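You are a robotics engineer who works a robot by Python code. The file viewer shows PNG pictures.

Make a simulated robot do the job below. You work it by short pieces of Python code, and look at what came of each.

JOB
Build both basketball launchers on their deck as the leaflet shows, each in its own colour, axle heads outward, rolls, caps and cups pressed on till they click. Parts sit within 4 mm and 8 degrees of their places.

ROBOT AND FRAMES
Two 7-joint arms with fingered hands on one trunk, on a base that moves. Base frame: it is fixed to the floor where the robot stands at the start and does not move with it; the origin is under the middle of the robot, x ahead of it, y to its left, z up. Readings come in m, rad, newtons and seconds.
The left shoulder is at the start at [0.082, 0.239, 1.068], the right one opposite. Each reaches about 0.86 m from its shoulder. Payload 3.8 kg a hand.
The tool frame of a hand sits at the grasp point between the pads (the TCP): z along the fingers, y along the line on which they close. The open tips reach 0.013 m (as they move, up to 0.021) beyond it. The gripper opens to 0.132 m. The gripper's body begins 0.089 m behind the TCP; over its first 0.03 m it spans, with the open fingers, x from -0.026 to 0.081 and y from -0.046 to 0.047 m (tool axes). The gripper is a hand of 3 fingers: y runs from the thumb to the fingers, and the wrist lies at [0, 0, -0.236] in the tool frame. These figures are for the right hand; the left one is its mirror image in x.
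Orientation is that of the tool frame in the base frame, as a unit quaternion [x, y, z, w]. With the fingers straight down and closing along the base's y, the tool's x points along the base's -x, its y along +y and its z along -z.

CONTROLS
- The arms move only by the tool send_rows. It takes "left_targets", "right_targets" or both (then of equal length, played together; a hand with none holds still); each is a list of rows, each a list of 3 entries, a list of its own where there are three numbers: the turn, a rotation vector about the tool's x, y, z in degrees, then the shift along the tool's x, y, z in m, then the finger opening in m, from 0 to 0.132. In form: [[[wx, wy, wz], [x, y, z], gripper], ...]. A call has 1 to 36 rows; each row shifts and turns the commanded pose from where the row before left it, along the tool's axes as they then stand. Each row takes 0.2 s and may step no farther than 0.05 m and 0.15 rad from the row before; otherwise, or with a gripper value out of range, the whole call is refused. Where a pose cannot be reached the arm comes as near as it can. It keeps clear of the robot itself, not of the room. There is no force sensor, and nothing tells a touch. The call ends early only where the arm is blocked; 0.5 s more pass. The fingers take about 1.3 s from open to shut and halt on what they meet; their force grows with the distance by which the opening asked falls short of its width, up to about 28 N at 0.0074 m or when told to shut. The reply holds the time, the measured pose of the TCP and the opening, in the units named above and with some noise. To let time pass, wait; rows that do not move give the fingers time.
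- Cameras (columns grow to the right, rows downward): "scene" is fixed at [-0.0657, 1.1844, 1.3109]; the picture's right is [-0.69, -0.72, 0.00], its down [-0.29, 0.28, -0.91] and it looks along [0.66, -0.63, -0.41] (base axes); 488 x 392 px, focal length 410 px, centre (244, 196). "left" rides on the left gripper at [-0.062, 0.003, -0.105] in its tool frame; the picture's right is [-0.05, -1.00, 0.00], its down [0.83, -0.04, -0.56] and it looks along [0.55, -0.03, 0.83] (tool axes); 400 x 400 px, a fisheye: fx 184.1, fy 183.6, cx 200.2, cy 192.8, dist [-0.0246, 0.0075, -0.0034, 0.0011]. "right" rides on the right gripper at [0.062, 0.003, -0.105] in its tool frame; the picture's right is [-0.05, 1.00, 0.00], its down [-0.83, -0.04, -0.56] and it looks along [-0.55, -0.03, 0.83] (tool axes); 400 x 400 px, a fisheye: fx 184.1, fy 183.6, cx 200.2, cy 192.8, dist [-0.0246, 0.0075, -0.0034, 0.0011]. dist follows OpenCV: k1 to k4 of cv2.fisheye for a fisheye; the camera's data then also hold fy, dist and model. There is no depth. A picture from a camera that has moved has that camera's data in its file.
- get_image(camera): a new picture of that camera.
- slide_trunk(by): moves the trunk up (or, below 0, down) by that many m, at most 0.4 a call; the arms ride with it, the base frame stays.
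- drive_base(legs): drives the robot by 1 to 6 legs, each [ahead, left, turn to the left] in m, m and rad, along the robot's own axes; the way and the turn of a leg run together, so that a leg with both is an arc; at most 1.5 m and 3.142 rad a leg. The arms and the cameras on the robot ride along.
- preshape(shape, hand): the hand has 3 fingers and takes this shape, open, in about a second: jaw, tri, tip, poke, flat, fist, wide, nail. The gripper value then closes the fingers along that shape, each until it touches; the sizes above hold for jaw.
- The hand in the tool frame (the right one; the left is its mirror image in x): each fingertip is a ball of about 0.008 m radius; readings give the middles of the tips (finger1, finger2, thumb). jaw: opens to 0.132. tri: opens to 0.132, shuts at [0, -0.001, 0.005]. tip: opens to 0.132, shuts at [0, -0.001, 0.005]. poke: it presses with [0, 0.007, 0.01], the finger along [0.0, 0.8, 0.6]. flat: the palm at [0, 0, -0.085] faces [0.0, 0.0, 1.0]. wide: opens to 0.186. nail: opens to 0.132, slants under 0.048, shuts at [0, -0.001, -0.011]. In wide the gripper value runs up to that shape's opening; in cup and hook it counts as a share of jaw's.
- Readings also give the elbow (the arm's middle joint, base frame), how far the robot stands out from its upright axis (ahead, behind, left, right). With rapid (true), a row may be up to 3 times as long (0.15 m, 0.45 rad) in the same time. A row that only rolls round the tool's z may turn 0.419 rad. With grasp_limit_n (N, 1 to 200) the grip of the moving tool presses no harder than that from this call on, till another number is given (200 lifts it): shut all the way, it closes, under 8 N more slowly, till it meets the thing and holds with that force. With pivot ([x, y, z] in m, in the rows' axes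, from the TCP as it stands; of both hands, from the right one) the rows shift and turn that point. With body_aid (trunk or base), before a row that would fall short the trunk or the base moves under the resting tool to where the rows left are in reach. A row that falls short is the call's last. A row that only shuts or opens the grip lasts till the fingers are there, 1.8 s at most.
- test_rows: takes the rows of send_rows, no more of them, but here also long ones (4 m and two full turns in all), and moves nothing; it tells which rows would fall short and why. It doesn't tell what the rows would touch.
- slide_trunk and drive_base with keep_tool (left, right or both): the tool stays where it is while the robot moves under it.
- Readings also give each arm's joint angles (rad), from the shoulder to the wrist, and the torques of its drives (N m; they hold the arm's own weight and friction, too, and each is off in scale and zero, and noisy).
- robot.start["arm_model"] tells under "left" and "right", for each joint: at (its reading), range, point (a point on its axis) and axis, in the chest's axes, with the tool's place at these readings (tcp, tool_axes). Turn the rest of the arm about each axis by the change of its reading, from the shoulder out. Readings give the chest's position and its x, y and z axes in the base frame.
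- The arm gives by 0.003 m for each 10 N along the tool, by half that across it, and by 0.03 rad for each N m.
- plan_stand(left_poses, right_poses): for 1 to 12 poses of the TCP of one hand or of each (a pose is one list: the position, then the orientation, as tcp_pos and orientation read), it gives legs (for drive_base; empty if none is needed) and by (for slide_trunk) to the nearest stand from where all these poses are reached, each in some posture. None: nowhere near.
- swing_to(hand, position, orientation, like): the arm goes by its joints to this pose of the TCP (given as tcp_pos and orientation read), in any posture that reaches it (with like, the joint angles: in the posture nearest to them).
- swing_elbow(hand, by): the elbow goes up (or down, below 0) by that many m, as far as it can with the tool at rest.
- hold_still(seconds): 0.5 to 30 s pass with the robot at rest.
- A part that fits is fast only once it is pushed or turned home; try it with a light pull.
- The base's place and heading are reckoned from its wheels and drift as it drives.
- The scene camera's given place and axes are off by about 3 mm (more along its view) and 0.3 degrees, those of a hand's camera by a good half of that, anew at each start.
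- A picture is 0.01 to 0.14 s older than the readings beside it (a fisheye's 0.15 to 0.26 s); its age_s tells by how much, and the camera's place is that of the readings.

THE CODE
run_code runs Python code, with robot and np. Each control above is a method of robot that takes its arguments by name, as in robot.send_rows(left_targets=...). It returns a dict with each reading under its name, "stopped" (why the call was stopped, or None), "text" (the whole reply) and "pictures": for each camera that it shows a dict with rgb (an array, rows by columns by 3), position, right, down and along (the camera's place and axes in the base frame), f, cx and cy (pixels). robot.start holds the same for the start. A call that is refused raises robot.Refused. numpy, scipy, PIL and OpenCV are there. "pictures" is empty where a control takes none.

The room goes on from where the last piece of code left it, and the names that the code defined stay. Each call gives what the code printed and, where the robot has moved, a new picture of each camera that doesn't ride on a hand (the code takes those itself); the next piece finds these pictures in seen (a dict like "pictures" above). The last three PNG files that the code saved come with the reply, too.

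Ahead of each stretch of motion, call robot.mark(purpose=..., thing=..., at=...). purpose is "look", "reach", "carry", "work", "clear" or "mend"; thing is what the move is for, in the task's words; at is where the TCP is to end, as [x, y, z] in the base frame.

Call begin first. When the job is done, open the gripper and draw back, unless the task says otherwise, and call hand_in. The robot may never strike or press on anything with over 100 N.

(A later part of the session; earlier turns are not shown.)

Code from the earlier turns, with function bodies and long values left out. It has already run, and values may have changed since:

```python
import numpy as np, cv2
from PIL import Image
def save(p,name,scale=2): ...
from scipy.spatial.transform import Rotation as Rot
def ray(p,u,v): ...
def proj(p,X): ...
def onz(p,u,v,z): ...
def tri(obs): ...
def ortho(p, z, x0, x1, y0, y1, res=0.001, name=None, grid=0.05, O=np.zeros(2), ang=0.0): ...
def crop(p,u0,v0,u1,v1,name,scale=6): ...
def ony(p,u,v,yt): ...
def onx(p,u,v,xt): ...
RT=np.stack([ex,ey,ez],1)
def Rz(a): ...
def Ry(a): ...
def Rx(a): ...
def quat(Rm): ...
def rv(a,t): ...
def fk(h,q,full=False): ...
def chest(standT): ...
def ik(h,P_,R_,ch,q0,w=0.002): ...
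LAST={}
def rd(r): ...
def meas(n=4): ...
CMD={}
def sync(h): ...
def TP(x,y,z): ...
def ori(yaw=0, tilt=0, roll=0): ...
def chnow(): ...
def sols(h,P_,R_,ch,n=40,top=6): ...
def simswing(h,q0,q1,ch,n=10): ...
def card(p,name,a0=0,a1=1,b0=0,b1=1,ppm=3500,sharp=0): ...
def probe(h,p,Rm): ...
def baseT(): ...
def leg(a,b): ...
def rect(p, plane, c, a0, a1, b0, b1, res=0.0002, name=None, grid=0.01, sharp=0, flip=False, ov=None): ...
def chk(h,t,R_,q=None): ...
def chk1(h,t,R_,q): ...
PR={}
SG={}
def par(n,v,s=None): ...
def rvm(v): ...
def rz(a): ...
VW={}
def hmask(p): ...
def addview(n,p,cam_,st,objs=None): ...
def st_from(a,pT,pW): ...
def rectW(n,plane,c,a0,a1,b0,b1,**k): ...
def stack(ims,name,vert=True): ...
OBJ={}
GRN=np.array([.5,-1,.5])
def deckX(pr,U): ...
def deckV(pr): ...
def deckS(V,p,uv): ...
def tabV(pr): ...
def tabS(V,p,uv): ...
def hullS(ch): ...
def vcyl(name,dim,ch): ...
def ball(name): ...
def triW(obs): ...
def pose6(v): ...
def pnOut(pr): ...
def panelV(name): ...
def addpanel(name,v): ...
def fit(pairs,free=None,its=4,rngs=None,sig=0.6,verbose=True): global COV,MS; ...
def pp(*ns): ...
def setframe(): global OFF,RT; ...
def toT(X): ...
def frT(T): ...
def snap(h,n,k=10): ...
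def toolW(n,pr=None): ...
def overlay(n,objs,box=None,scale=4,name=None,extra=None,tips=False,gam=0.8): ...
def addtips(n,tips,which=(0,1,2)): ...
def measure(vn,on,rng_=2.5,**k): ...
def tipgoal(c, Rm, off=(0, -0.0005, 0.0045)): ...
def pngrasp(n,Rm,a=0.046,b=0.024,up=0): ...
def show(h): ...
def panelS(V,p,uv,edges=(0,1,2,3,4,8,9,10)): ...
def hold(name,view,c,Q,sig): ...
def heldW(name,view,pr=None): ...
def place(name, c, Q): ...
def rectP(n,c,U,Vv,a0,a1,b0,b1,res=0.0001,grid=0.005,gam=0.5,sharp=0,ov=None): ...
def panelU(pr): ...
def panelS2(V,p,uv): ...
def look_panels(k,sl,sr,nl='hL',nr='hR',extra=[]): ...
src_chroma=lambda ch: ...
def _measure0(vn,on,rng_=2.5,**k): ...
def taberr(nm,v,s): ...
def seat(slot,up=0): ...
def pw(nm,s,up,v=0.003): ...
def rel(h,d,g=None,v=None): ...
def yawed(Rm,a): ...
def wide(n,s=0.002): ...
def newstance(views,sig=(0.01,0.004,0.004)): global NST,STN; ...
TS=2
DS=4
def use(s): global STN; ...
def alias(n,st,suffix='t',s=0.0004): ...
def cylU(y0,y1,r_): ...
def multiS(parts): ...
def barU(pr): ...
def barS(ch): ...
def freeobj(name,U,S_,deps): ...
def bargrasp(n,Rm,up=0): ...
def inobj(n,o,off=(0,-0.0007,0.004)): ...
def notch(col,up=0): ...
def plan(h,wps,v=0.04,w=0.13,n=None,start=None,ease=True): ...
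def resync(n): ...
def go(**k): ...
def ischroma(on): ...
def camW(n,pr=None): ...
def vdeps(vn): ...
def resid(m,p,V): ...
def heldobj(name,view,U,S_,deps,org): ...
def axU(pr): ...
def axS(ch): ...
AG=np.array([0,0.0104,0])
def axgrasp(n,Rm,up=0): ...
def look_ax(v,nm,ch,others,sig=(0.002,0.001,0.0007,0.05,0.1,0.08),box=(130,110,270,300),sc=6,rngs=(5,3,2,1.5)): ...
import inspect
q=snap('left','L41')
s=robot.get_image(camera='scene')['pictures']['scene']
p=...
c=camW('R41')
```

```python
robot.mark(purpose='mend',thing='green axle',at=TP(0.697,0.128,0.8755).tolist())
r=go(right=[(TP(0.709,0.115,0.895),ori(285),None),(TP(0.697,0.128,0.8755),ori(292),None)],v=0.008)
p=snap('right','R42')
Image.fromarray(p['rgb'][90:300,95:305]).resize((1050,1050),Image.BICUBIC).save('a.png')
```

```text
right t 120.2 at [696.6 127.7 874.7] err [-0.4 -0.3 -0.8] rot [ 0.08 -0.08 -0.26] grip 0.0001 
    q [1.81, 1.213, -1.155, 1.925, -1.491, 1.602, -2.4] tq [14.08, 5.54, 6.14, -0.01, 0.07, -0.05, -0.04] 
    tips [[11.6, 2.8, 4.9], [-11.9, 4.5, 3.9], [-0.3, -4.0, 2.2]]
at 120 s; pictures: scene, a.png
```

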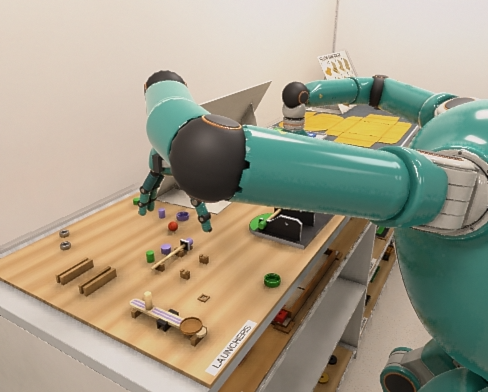

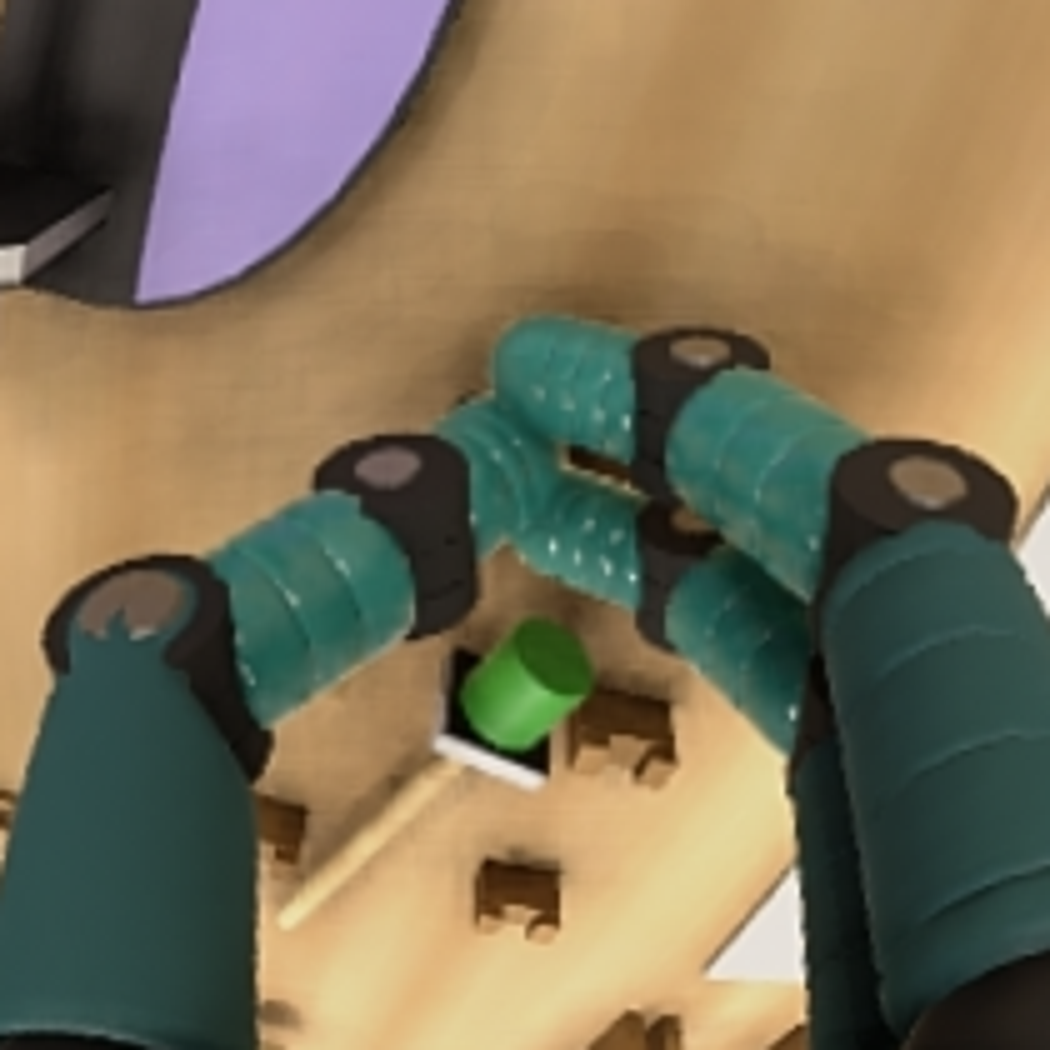

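```python
c=camW('R42')
tip=onz(c,95+286/5-0.5,90+918/5-0.5,0.8623);he=onz(c,95+550/5-0.5,90+660/5-0.5,0.8713);wt=onz(c,95+490/5-.5,90+762/5-.5,0.8797)
print(tip,he,wt,np.linalg.norm(tip-he))
d=he-tip;yw=np.arctan2(-d[0],d[1])
par('axG2',np.r_[tip+d/np.linalg.norm(d)*0.0969,0.077,0,yw],[0.003,0.003,0.0003,0.003,0.01,0.05]);PR['axG2'][2]=SG['axG2'][0][2]=0.8697
print(OBJ['axG2'][0], [k for k in OBJ])
fit([('R42','deck'),('R42','tab')],free=lambda n:n=='v_R42',its=3,rngs=[3,2,1.5])
fit([('R42','axG2')],free=lambda n:n=='axG2',its=4,rngs=[4,3,2,1.5]);pp('axG2')
overlay('R42',['deck','axG2'],(95,90,305,300),5,'a.png',tips=True)
```

```text
[ 0.6833 -0.0207  0.8623] [0.7121 0.0937 0.8713] [0.7077 0.076  0.8797] 0.1182865817494369
['axG2', 'ax', 'cb'] ['deck', 'tab', 'ball1', 'ball2', 'capG', 'capP', 'rollG', 'rollP', 'cupG', 'cupP', 'pL1', 'pL2', 'pR1', 'pR2', 'tip0_L8', 'tip1_L8', 'tip2_L8', 'tip0_R8', 'tip1_R8', 'tip2_R8', 'tip0_L6', 'tip1_L6', 'tip2_L6', 'tip0_R6', 'tip1_R6', 'tip2_R6', 'tip0_L0', 'tip2_L0', 'tip0_R0', 'tip2_R0', 'tip0_L10', 'tip1_L10', 'tip2_L10', 'tip0_R10', 'tip1_R10', 'tip2_R10', 'hL@L11', 'hR@R11', 'hL@L12', 'hR@R12', 'hL@L13', 'hR@R13', 'hL@L14', 'hR@R14', 'hL@L15', 'hR@R15', 'qGi', 'qPo', 'hL2@L18', 'hR2@R18', 'hL2@L19', 'hR2@R19', 'hL2@L20', 'hR2@R20', 'hL2@L21', 'hR2@R21', 'hL2@L22', 'hR2@R22', 'qGo', 'qPi', 'barG', 'barP', 'axG', 'axP', 'hbP@L25', 'hbG@R25', 'hbG@R26', 'hbP@L26', 'hbP@L27', 'barG2', 'hbP@L28', 'hbP@L29', 'hbP@L30', 'sbP', 'hbG@R33', 'hbG@R34', 'hbG@R35', 'sbG', 'haG@R39', 'haG@R40', 'axG2']
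R42 deck:55/0.61 tab:13/0.64 | dv [ 2.   1.2 -0.1 -0.7 -0.8 -0.1]
R42 axG2:85/0.14 | dv [ 2.   1.2 -0.1 -0.7 -0.8 -0.1]
axG2 [ 709.8   74.7  869.7   75.9    0.2 -244.2] +- [0.2 0.3 0.3 2.8 9.8 3.4]
at 120 s; pictures: a.png
```

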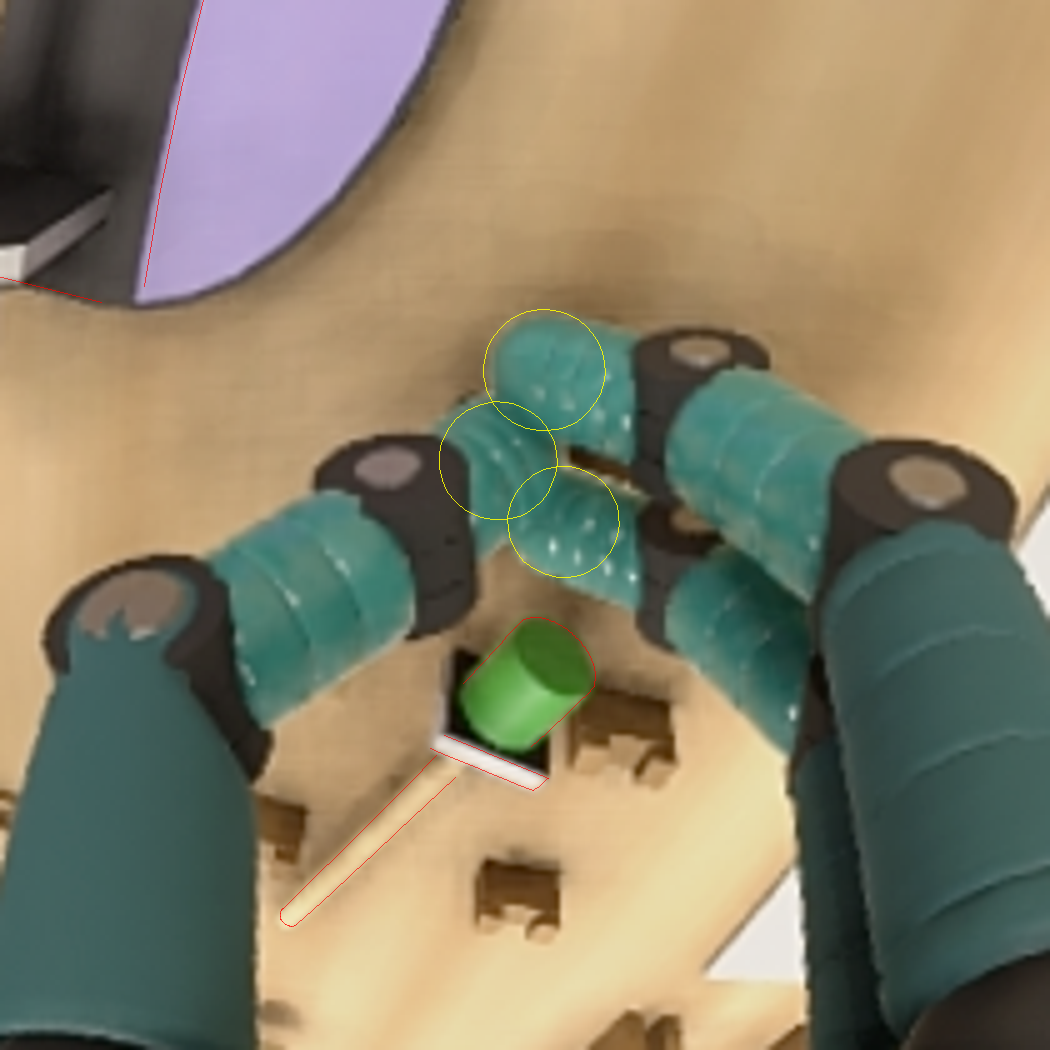

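```python
def box3(x0,x1,y0,y1,z0,z1):
    P=np.array([[x0,y0,z1],[x1,y0,z1],[x1,y1,z1],[x0,y1,z1],[x0,y0,z1]]);B=P.copy();B[:,2]=z0
    return [P,B]+[[P[i],B[i]] for i in range(4)]
ex=box3(0.7245,0.7405,0.073,0.081,0.8597,0.878)+box3(0.7245,0.7405,0.100,0.112,0.8597,0.866)+box3(0.6655,0.6805,0.078,0.086,0.8597,0.878)
overlay('R42',['axG2'],(170,160,260,280),9,'a.png',extra=ex)
overlay('R41',[],(110,130,240,260),8,'b.png',extra=ex)
overlay('R38',[],(110,130,260,280),7,'c.png',extra=ex)
```

```text
at 120 s; pictures: a.png, b.png, c.png
```

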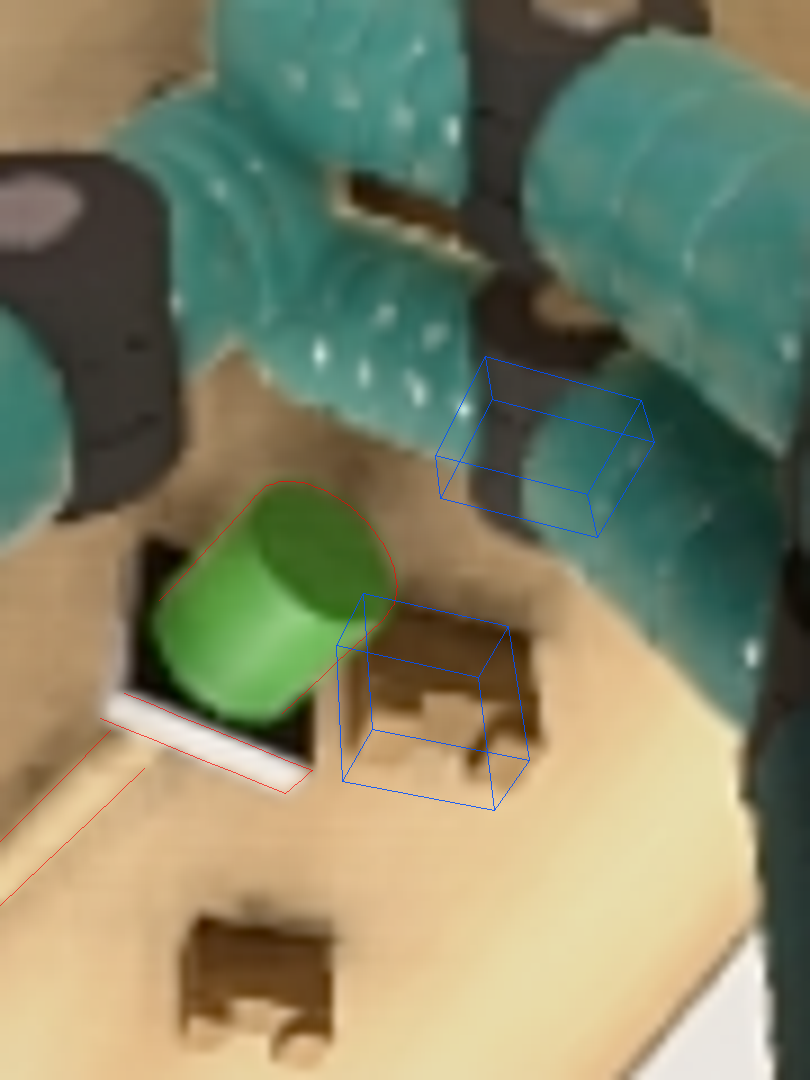

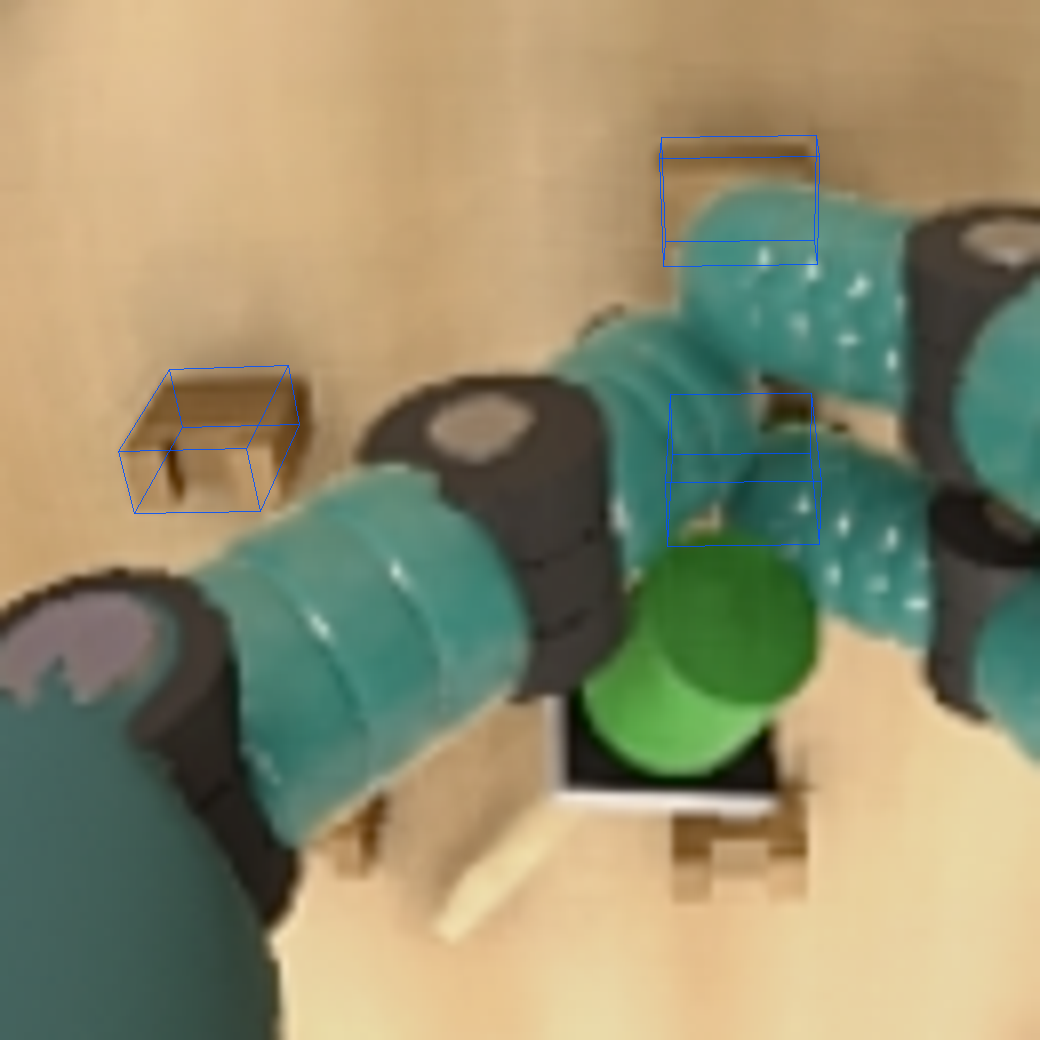

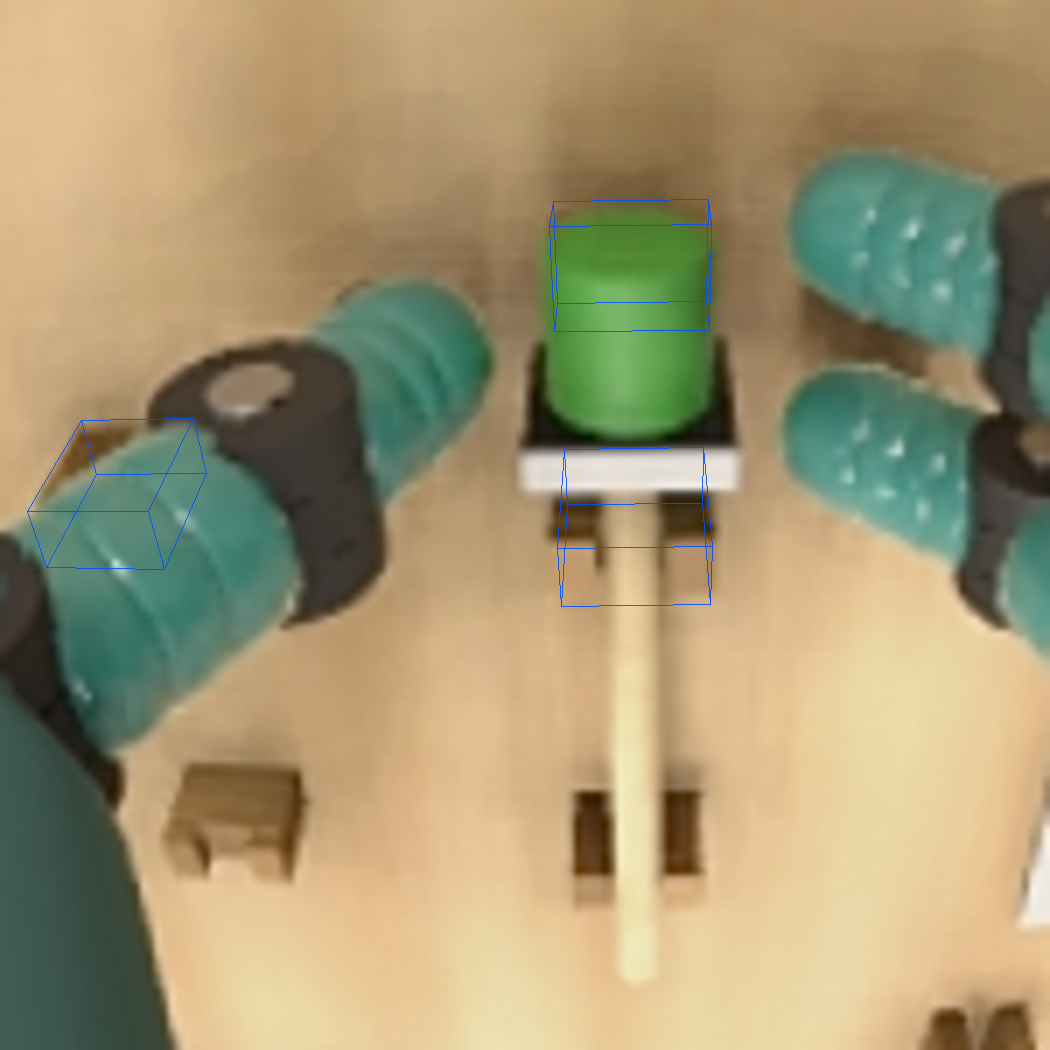

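```python
resync('R42')
def pinchpose(n,s,lean,side=1,up=0,mid=(-0.006,-0.0005,0.0044),D=22.3):
    # two-tip pinch on the head of free axle n; side=1: right hand
    c,Q=pose6(PR[n]);hd=Q[:,1];a=np.degrees(np.arctan2(hd[1],hd[0]))
    yaw=a+180+D if side==1 else a-D
    ln=np.cross(hd,[0,0,1]);ln/=np.linalg.norm(ln)
    Rm=RT@rvm(np.radians(lean)*ln)@RT.T@ori(yaw)
    return tipgoal(c+hd*s+[0,0,up],Rm,(mid[0]*side,mid[1],mid[2])),Rm
pg,Rg=pinchpose('axG2',0.0185,12,up=0.014)
print(toT(pg),np.round(RT.T@Rg,3))
robot.mark(purpose='mend',thing='green axle',at=pinchpose('axG2',0.0185,12)[0].tolist())
r=go(right=[rel('right',(0.004,-0.004,0.012),0.008),(pg,Rg,0.022)],v=0.014,rest=3)
p=snap('right','R43')
fit([('R43','axG2'),('R43','deck')],free=lambda n:n=='v_R43',its=4,rngs=[4,3,2,1.5])
ex=box3(0.7262,0.742,0.072,0.080,0.8597,0.876)+box3(0.7262,0.742,0.101,0.113,0.8597,0.8655)
overlay('R43',['axG2','deck'],(110,110,280,280),6,'a.png',tips=True,extra=ex);print(toolW('R43')[0])
```

```text
resync right [698.8 129.  874.6] d [ 1.8  1.  -0.9] [ 0.06 -0.12 -0.27]
[0.7136 0.0976 0.8906] [[-0.149  0.988  0.05 ]
 [ 0.97   0.136  0.202]
 [ 0.192  0.079 -0.978]]
right t 121.8 at [709.6  95.9 891.5] err [-4.  -1.7  0.9] rot [-0.29  0.12 -0.02] grip 0.0211 
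    q [1.709, 1.391, -1.058, 1.906, -1.382, 1.438, -2.372] tq [13.38, 5.64, 5.61, -0.1, 0.12, -0.21, -0.14] 
    tips [[11.7, 18.8, 5.1], [-11.4, 19.8, 5.0], [0.2, -19.7, 4.1]]
R43 axG2:101/0.14 deck:68/0.26 | dv [ 1.8  1.7 -0.5  1.9 -1.6  1.4]
[0.7129 0.0969 0.8907]
at 122 s; pictures: scene, a.png
```

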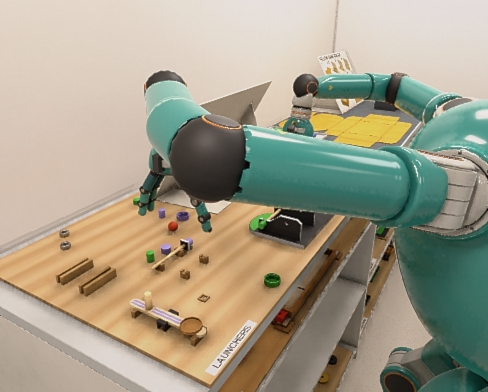

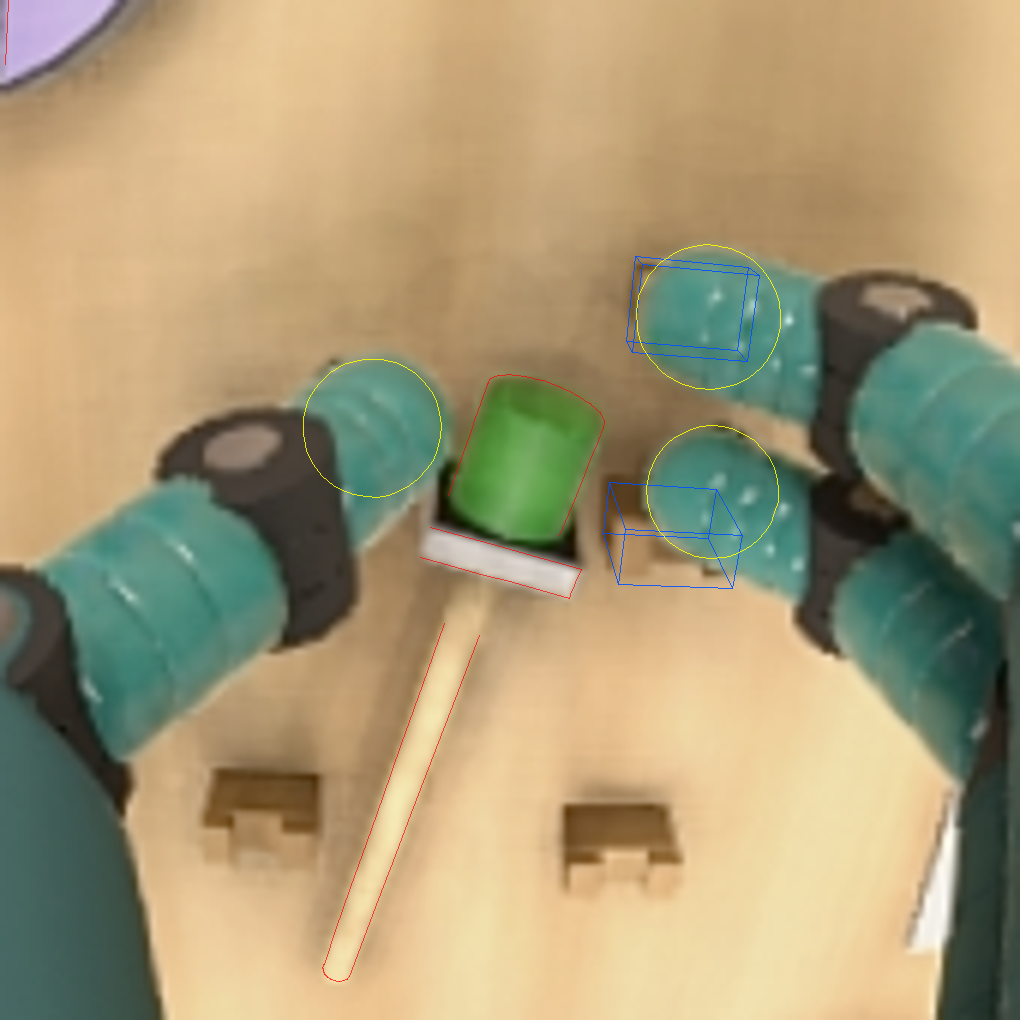

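```python
resync('R43')
pg,Rg=pinchpose('axG2',0.0188,12,up=0.0)
r=go(right=[(pg,Rg,0.022)],v=0.006,rest=3)
p=snap('right','R44')
fit([('R44','axG2'),('R44','deck')],free=lambda n:n=='v_R44',its=4,rngs=[4,3,2,1.5])
overlay('R44',['axG2','deck'],(110,110,280,280),6,'a.png',tips=True,extra=ex)
def tipsin(v,c,Q):
    tp,Rm=toolW(v);T=np.array(VW[v]['p']['tips']);return np.round(((tp+T@Rm.T)-c)@Q*1000,1)
print(toolW('R44')[0],toT(pg));print(tipsin('R44',*pose6(PR['axG2'])))
```

```text
resync right [712.9  96.9 890.7] d [-0.7 -0.7  0.1] [-0.25 -0.02  0.15]
right t 123.3 at [710.7  97.2 877. ] err [-3.  -0.6  0.4] rot [0.22 0.4  0.12] grip 0.0214 
    q [1.682, 1.382, -1.063, 1.906, -1.398, 1.41, -2.377] tq [12.52, 6.77, 5.75, -0.69, 0.12, -0.26, -0.06] 
    tips [[13.1, 18.5, 5.1], [-11.4, 19.8, 5.0], [0.2, -19.7, 4.1]]
R44 axG2:104/0.14 deck:61/0.30 | dv [ 1.5  1.1 -1.   1.2 -1.4  0.9]
[0.7135 0.0983 0.877 ] [0.7137 0.0978 0.8766]
[[ 10.   44.1   2.9]
 [ 20.5  22.1  -0.1]
 [-20.4  17.7   0.4]]
at 123 s; pictures: scene, a.png
```

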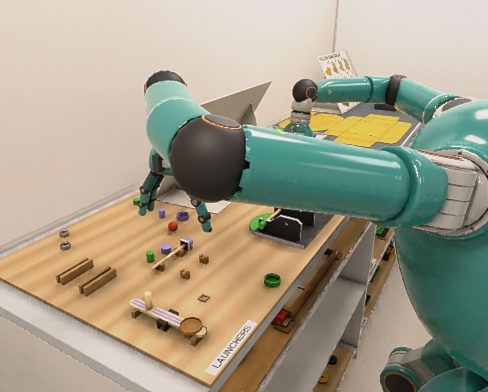

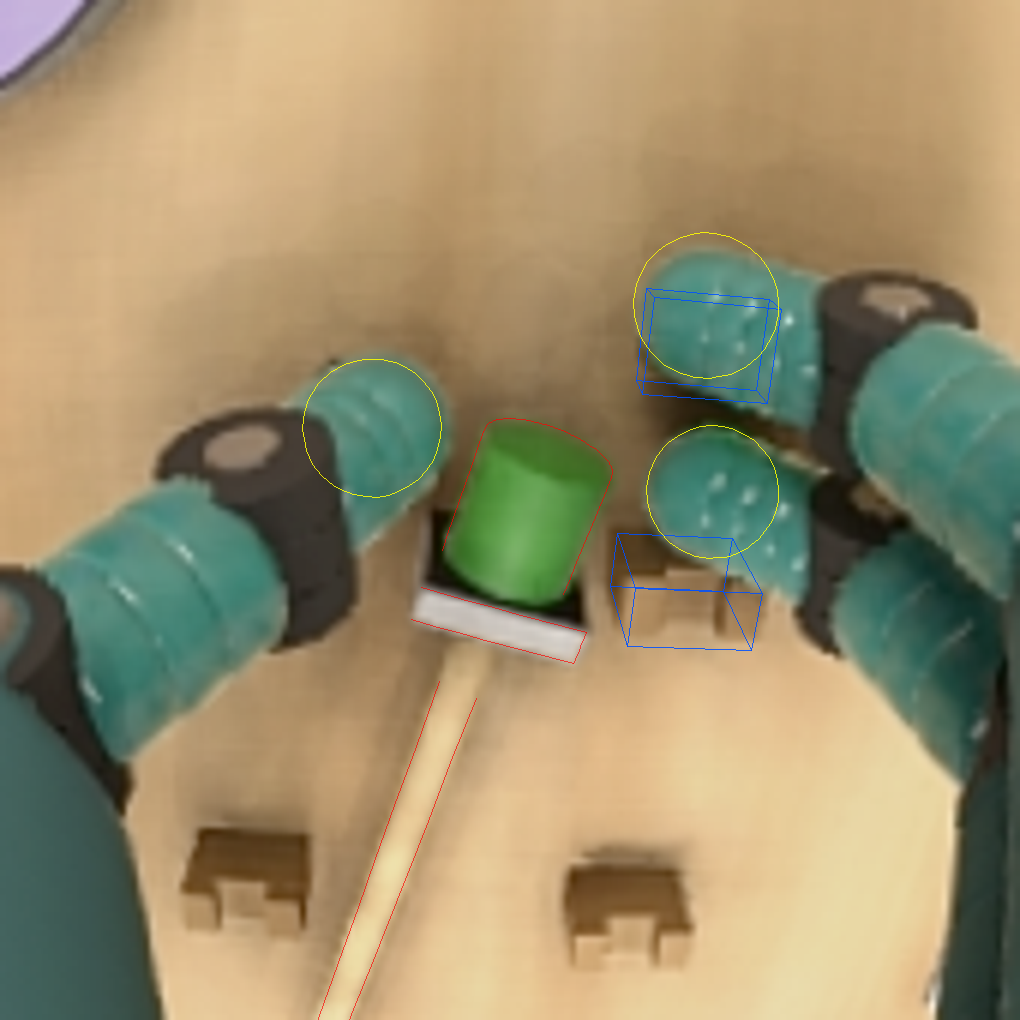

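```python
resync('R44')
pg,Rg=pinchpose('axG2',0.0175,12,up=0.0)
r=go(right=[(pg,CMD['right'][1],0.022)],n=2,rest=0,quiet=True)
r=go(grip={'right':0.007},grasp_limit_n=5,rest=3)
p=snap('right','R45')
fit([('R45','deck')],free=lambda n:n=='v_R45',its=3,rngs=[3,2,1.5])
hold('haG','R45',*pose6(PR['axG2']),[0.002]*3+[0.05]*3)
o=look_ax('R45','haG',GRN,[],box=(110,110,280,300))
print(tipsin('R45',*heldW('haG','R45',PR)))
```

```text
resync right [713.5  98.3 877. ] d [-0.2  0.5  0.3] [0.26 0.23 0.15]
right t 125.6 at [710.9  96.5 877.9] err [-2.5 -0.   1.4] rot [-0.04  0.17 -0.03] grip 0.0091 
    q [1.679, 1.388, -1.063, 1.904, -1.398, 1.41, -2.381] tq [12.65, 5.79, 5.59, -0.29, 0.21, -0.28, -0.17] 
    tips [[12.1, 11.5, 5.1], [-12.3, 14.1, 5.9], [0.4, -13.0, 4.5]]
R45 deck:59/0.27 | dv [ 1.6  1.  -0.9  0.9 -1.5  0.2]
R45 haG@R45:67/0.16 | dv [ 1.6  1.  -0.9  0.9 -1.5  0.2]
haG [-20.9  -6.    2.2  35.5  33.6 -32.2] +- [ 0.7  0.2  0.6  5.8 68.6  3.6]
[[  2.4  37.4   0.9]
 [ 14.8  16.4  -1.7]
 [-15.1  16.7  -1. ]]
at 126 s; pictures: scene, a.png
```

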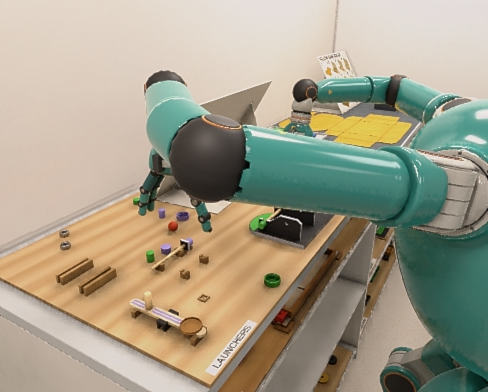

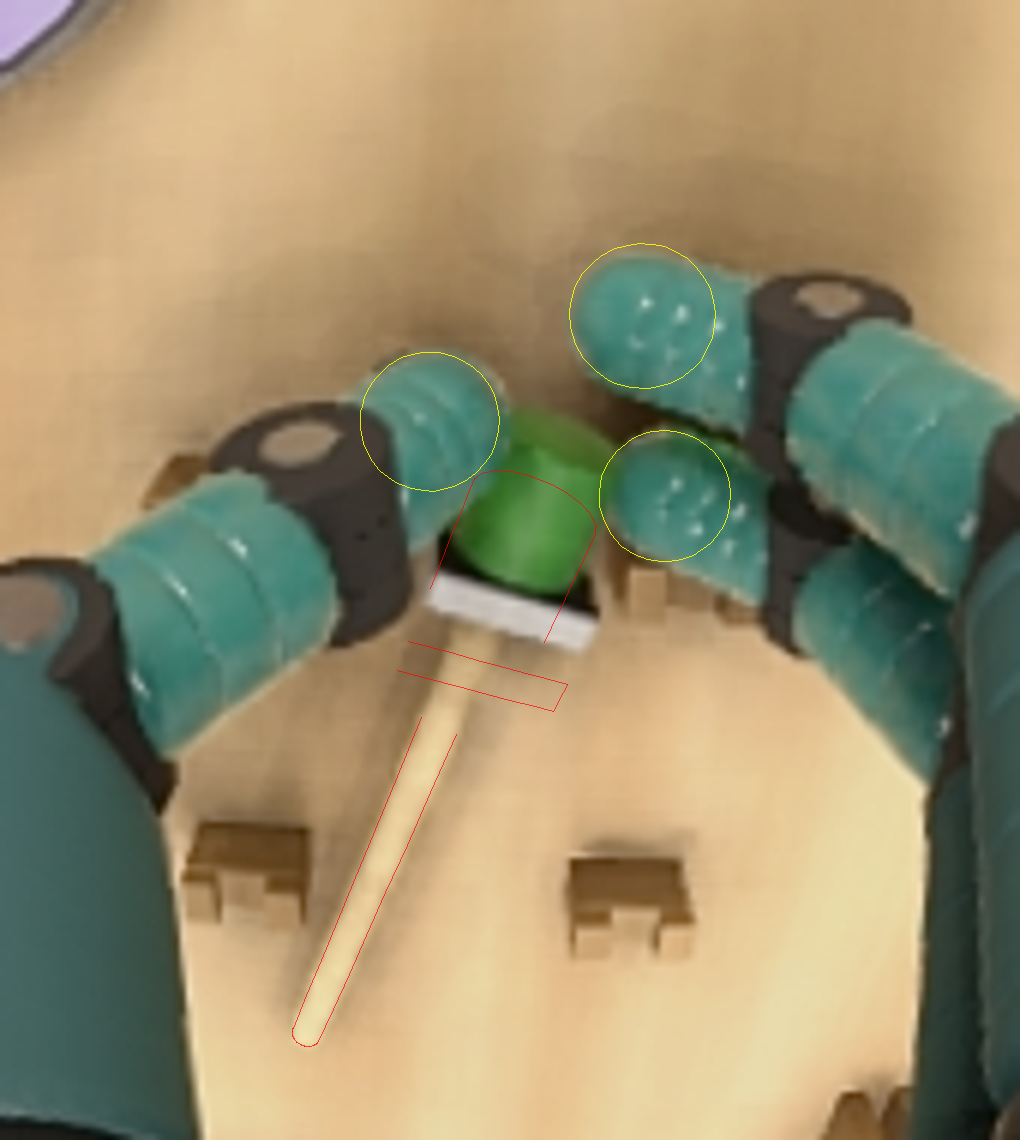

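```python
c,Q=pose6(PR['axG2'])
hold('haG','R45',c+Q@AG,Q,[0.002]*3+[0.05]*3)
VW['R45']['mask'][:]=VW['R45']['mask']
o=look_ax('R45','haG',GRN,[],box=(110,110,280,320),sc=5)
def axstate(v,nm):
    c,Q=heldW(nm,v,PR);c0=c-Q@AG;tip=c0-Q[:,1]*PR['ax'][0]
    print('washer',np.round(c0*1000,1),'tip',np.round(tip*1000,1),'pitch %.1f yaw %.1f'%(np.degrees(np.arcsin(Q[2,1])),np.degrees(np.arctan2(Q[1,1],Q[0,1]))));print(tipsin(v,c0,Q).tolist());return c0,Q,tip
axstate('R45','haG')
```

```text
R45 haG@R45:86/0.12 | dv [ 1.6  1.  -0.9  0.9 -1.5  0.2]
haG [-12.5  -2.2   3.4 -23.6  45.7 -46.1] +- [ 0.6  0.2  0.7  5.9 40.2  3.5]
washer [710.   74.9 870.1] tip [682.4 -17.9 865.1] pitch 2.9 yaw 73.4
[[1.9, 38.3, 2.8], [14.7, 17.7, -0.9], [-15.3, 17.5, -0.5]]
at 126 s; pictures: a.png
```

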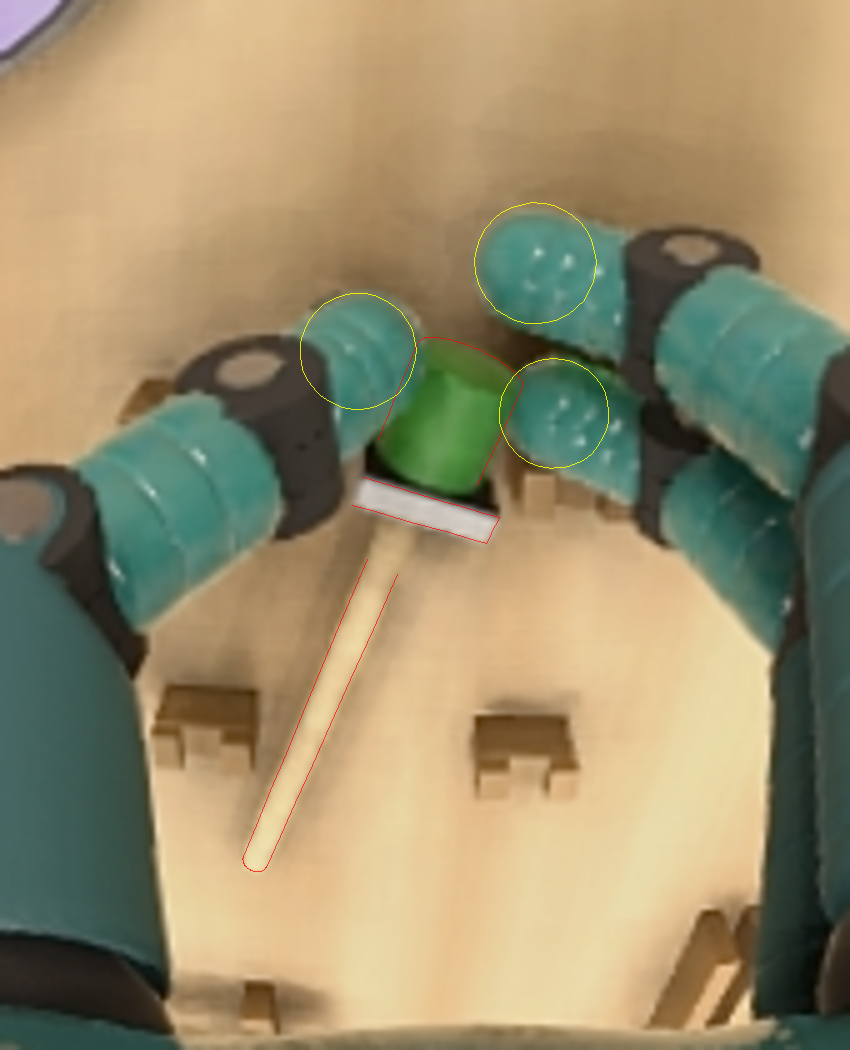

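```python
robot.mark(purpose='carry',thing='green axle',at=TP(0.568,0.56,0.908).tolist())
r=go(right=[rel('right',(-0.003,0.003,0.012)),rel('right',(-0.012,0.015,0.045))],v=0.012,rest=3)
p=snap('right','R46')
o=look_ax('R46','haG',GRN,['deck'],box=(110,110,280,320),sc=5,rngs=(8,5,3,2,1.5))
axstate('R46','haG')
```

```text
right t 127.9 at [700.2 111.7 920.8] err [-1.2  0.2 -0.7] rot [-0.04  0.17 -0.03] grip 0.0082 
    q [1.758, 1.384, -1.018, 1.932, -1.339, 1.496, -2.314] tq [12.68, 5.16, 5.51, -0.83, 0.21, -0.29, -0.07] 
    tips [[11.5, 10.3, 3.9], [-12.3, 14.1, 5.9], [0.4, -13.0, 4.5]]
R46 deck:81/0.29 | dv [ 1.7  0.6 -0.5  0.7 -2.   0.6]
R46 haG@R46:83/0.30 | dv [ 1.7  0.6 -0.5  0.7 -2.   0.6]
haG [-12.1  -2.5   3.4 -66.5  66.8 -70.5] +- [ 0.6  0.2  0.7  6.3 43.7  4.8]
washer [698.5  90.  914.9] tip [668.8  -2.2 914.4] pitch 0.3 yaw 72.1
[[0.7, 36.7, 5.0], [15.0, 17.9, -0.2], [-14.9, 17.0, -0.5]]
at 128 s; pictures: scene, a.png
```

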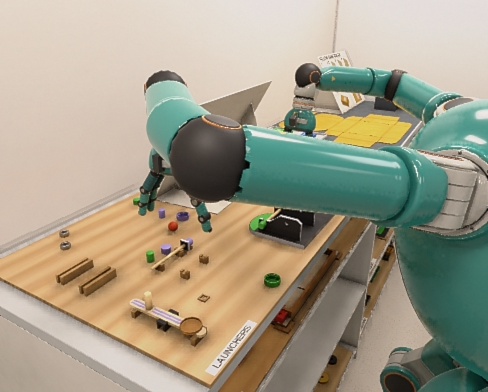

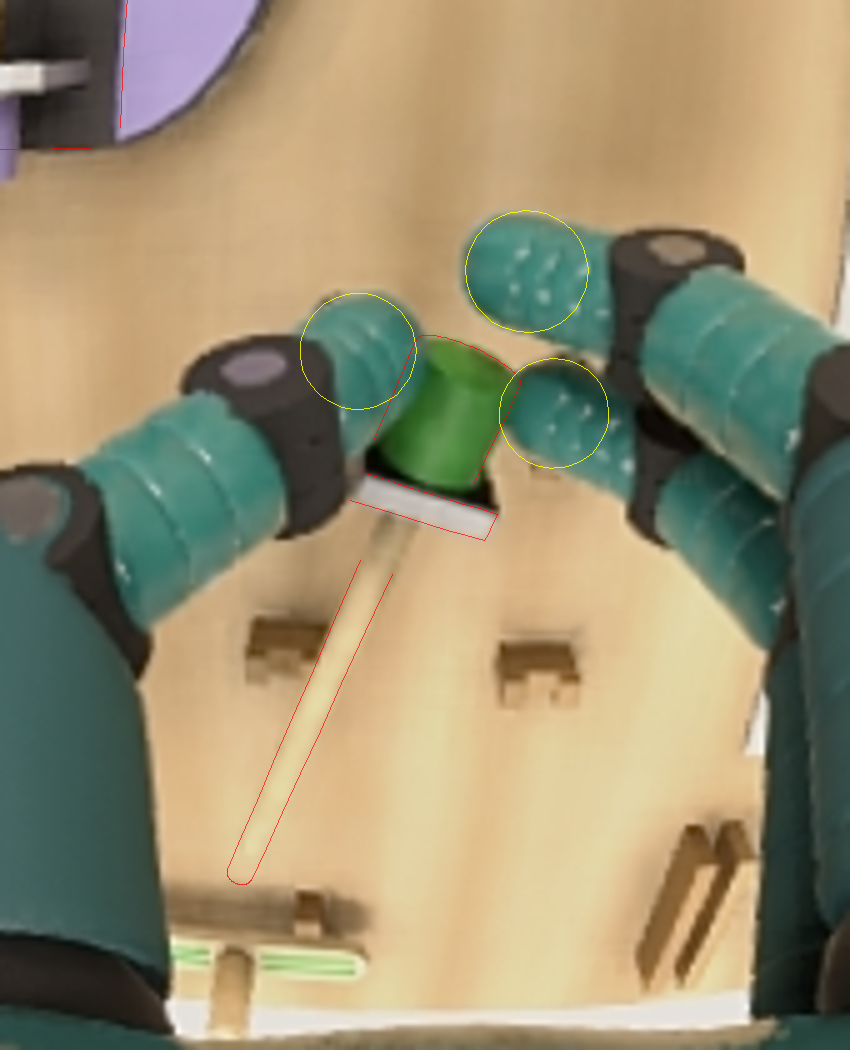

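```python
use(DS)
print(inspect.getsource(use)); print(PR['qGo'],PR['qGi'],OBJ['qGo'][0]); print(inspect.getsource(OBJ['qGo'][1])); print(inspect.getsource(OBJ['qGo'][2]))
for k in PR:
    if not k.startswith('v_') and not k.startswith('tip'): print(k,np.round(PR[k],4))
```

```text
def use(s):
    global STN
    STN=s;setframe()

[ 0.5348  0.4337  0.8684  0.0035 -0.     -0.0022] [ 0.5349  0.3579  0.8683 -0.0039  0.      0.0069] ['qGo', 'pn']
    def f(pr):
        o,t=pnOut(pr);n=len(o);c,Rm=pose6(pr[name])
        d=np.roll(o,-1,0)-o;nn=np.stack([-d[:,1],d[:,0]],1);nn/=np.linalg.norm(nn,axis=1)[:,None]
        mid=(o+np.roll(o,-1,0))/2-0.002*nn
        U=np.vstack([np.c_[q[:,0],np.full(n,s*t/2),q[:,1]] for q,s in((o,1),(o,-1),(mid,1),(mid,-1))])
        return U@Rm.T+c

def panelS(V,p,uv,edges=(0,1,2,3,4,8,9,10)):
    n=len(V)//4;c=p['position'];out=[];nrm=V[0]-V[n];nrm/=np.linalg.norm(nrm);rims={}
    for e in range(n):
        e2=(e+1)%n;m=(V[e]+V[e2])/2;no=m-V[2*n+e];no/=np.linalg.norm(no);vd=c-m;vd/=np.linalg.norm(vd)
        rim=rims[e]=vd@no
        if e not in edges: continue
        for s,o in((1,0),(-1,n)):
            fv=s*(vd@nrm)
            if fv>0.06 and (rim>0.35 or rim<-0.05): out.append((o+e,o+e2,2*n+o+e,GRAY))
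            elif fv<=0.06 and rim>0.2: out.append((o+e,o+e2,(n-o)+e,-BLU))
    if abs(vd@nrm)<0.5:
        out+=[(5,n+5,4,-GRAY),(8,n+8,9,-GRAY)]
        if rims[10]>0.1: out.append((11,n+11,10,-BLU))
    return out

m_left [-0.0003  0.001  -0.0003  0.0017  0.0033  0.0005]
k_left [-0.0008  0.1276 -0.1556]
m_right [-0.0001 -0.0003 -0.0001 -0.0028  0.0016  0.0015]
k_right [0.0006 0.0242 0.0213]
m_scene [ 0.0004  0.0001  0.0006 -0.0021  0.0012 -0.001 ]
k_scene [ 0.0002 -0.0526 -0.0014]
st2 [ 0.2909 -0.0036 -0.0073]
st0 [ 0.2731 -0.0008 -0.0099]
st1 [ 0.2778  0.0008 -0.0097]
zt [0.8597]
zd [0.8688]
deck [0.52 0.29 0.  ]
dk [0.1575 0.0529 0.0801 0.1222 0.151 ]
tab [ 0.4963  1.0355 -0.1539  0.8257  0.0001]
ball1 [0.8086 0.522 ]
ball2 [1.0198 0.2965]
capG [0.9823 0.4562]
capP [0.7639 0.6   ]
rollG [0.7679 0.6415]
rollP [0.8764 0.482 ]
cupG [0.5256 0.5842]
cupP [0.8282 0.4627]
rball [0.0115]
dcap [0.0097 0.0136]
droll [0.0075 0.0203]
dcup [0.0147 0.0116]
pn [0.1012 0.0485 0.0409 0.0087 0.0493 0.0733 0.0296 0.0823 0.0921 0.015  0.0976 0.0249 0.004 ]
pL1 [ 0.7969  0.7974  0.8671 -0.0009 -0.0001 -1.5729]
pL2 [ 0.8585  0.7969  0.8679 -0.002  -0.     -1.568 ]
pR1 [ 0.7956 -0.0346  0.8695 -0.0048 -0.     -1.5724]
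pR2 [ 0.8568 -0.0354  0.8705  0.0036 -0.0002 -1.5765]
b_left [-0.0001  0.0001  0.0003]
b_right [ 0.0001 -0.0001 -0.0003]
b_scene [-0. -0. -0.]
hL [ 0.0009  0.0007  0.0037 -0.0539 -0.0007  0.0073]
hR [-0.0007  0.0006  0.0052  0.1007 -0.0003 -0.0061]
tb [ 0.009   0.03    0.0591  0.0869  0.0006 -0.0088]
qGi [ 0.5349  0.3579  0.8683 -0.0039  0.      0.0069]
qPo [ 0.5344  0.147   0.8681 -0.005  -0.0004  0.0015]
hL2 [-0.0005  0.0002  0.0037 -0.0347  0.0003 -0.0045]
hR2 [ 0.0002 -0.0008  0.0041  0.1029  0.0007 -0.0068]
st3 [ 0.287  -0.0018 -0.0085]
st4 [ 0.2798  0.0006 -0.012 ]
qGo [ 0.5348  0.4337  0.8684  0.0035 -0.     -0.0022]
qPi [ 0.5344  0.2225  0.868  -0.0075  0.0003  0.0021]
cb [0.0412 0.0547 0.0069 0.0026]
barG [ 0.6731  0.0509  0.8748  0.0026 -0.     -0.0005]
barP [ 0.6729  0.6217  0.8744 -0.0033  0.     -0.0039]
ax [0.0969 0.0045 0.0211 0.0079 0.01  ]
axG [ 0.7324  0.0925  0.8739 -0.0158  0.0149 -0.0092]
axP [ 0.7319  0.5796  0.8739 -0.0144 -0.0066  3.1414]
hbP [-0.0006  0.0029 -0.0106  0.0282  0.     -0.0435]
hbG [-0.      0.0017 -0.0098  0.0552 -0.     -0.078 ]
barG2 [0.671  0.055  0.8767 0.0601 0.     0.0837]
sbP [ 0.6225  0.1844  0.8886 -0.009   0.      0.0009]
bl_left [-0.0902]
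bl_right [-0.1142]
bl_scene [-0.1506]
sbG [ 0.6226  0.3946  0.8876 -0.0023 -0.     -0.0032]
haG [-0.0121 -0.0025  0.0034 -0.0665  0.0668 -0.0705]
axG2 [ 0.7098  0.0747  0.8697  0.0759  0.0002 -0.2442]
at 128 s; pictures: none, as the robot has not moved
```

```python
HX,HZ=0.568,0.903
def axplace(nm,col,gap,dx=0,dz=0,pitch=0,yaw=0):
    # gap: distance of the washer from the outer panel's outer face
    s=1 if col=='G' else -1
    y0=(0.4337+0.002) if col=='G' else (0.147-0.002)
    Q=Rz(yaw+(0 if s==1 else 180))@Rx(pitch)
    old=PR[nm][4];PR[nm][4]=0
    out=place(nm,np.array([HX+dx,y0+s*gap,HZ+dz])+Q@AG,Q);PR[nm][4]=old
    return out
pg,Rg=axplace('haG','G',0.0969+0.012)
print(toT(pg),np.round(RT.T@Rg,3),toT(CMD['right'][0]))
W=[(TP(0.665,0.17,0.952),None,None),(TP(0.585,0.50,0.950),Rg,None),(pg+RT@[0,0.003,0.025],Rg,None),(pg,Rg,None,0.012)]
W[0]=(W[0][0],Rot.from_matrix(np.array([CMD['right'][1],CMD['right'][1],Rg])).mean().as_matrix(),None)
ok=go(right=W,test=True)
```

```text
[0.565  0.566  0.9088] [[-0.444  0.896 -0.017]
 [ 0.876  0.438  0.2  ]
 [ 0.187  0.074 -0.98 ]] [0.7043 0.1147 0.9215]
18 rows: ['every row is in reach']
at 128 s; pictures: scene
```

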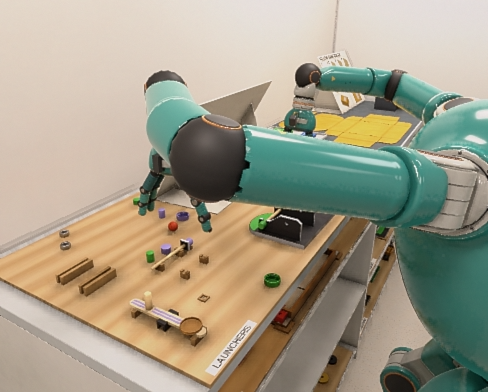

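```python
r=go(right=W,rest=3)
p=snap('right','R47')
o=look_ax('R47','haG',GRN,['deck','qGo','qGi','sbG'],box=(110,130,260,320),sc=6,rngs=(8,5,3,2,1.5))
axstate('R47','haG')
```

```text
right t 131.9 at [564.2 565.1 911.5] err [-0.8 -0.9  2.7] rot [-0.23 -0.07 -0.4 ] grip 0.0089 
    q [2.204, 0.131, -1.23, 1.4, -1.501, 1.436, -1.85] tq [15.09, 6.01, 5.37, -0.15, 0.13, -0.25, -0.1] 
    tips [[12.5, 8.7, 4.1], [-12.3, 12.9, 6.6], [0.4, -13.0, 4.5]]
R47 deck:10/0.21 qGo:36/0.12 sbG:28/0.30 | dv [-1.   0.4 -1.4  1.5  1.6 -0.7]
R47 haG@R47:82/0.15 | dv [-1.   0.4 -1.4  1.5  1.6 -0.7]
haG [ -12.6   -2.7    3.3 -119.8  113.3  -97.9] +- [ 0.6  0.2  0.7  6.7 48.9  5.3]
washer [566.5 543.9 904.4] tip [563.8 447.2 910.2] pitch -3.4 yaw 88.4
[[-2.2, 37.2, 6.1], [13.7, 18.5, -0.0], [-15.2, 17.2, -0.8]]
at 132 s; pictures: scene, a.png
```

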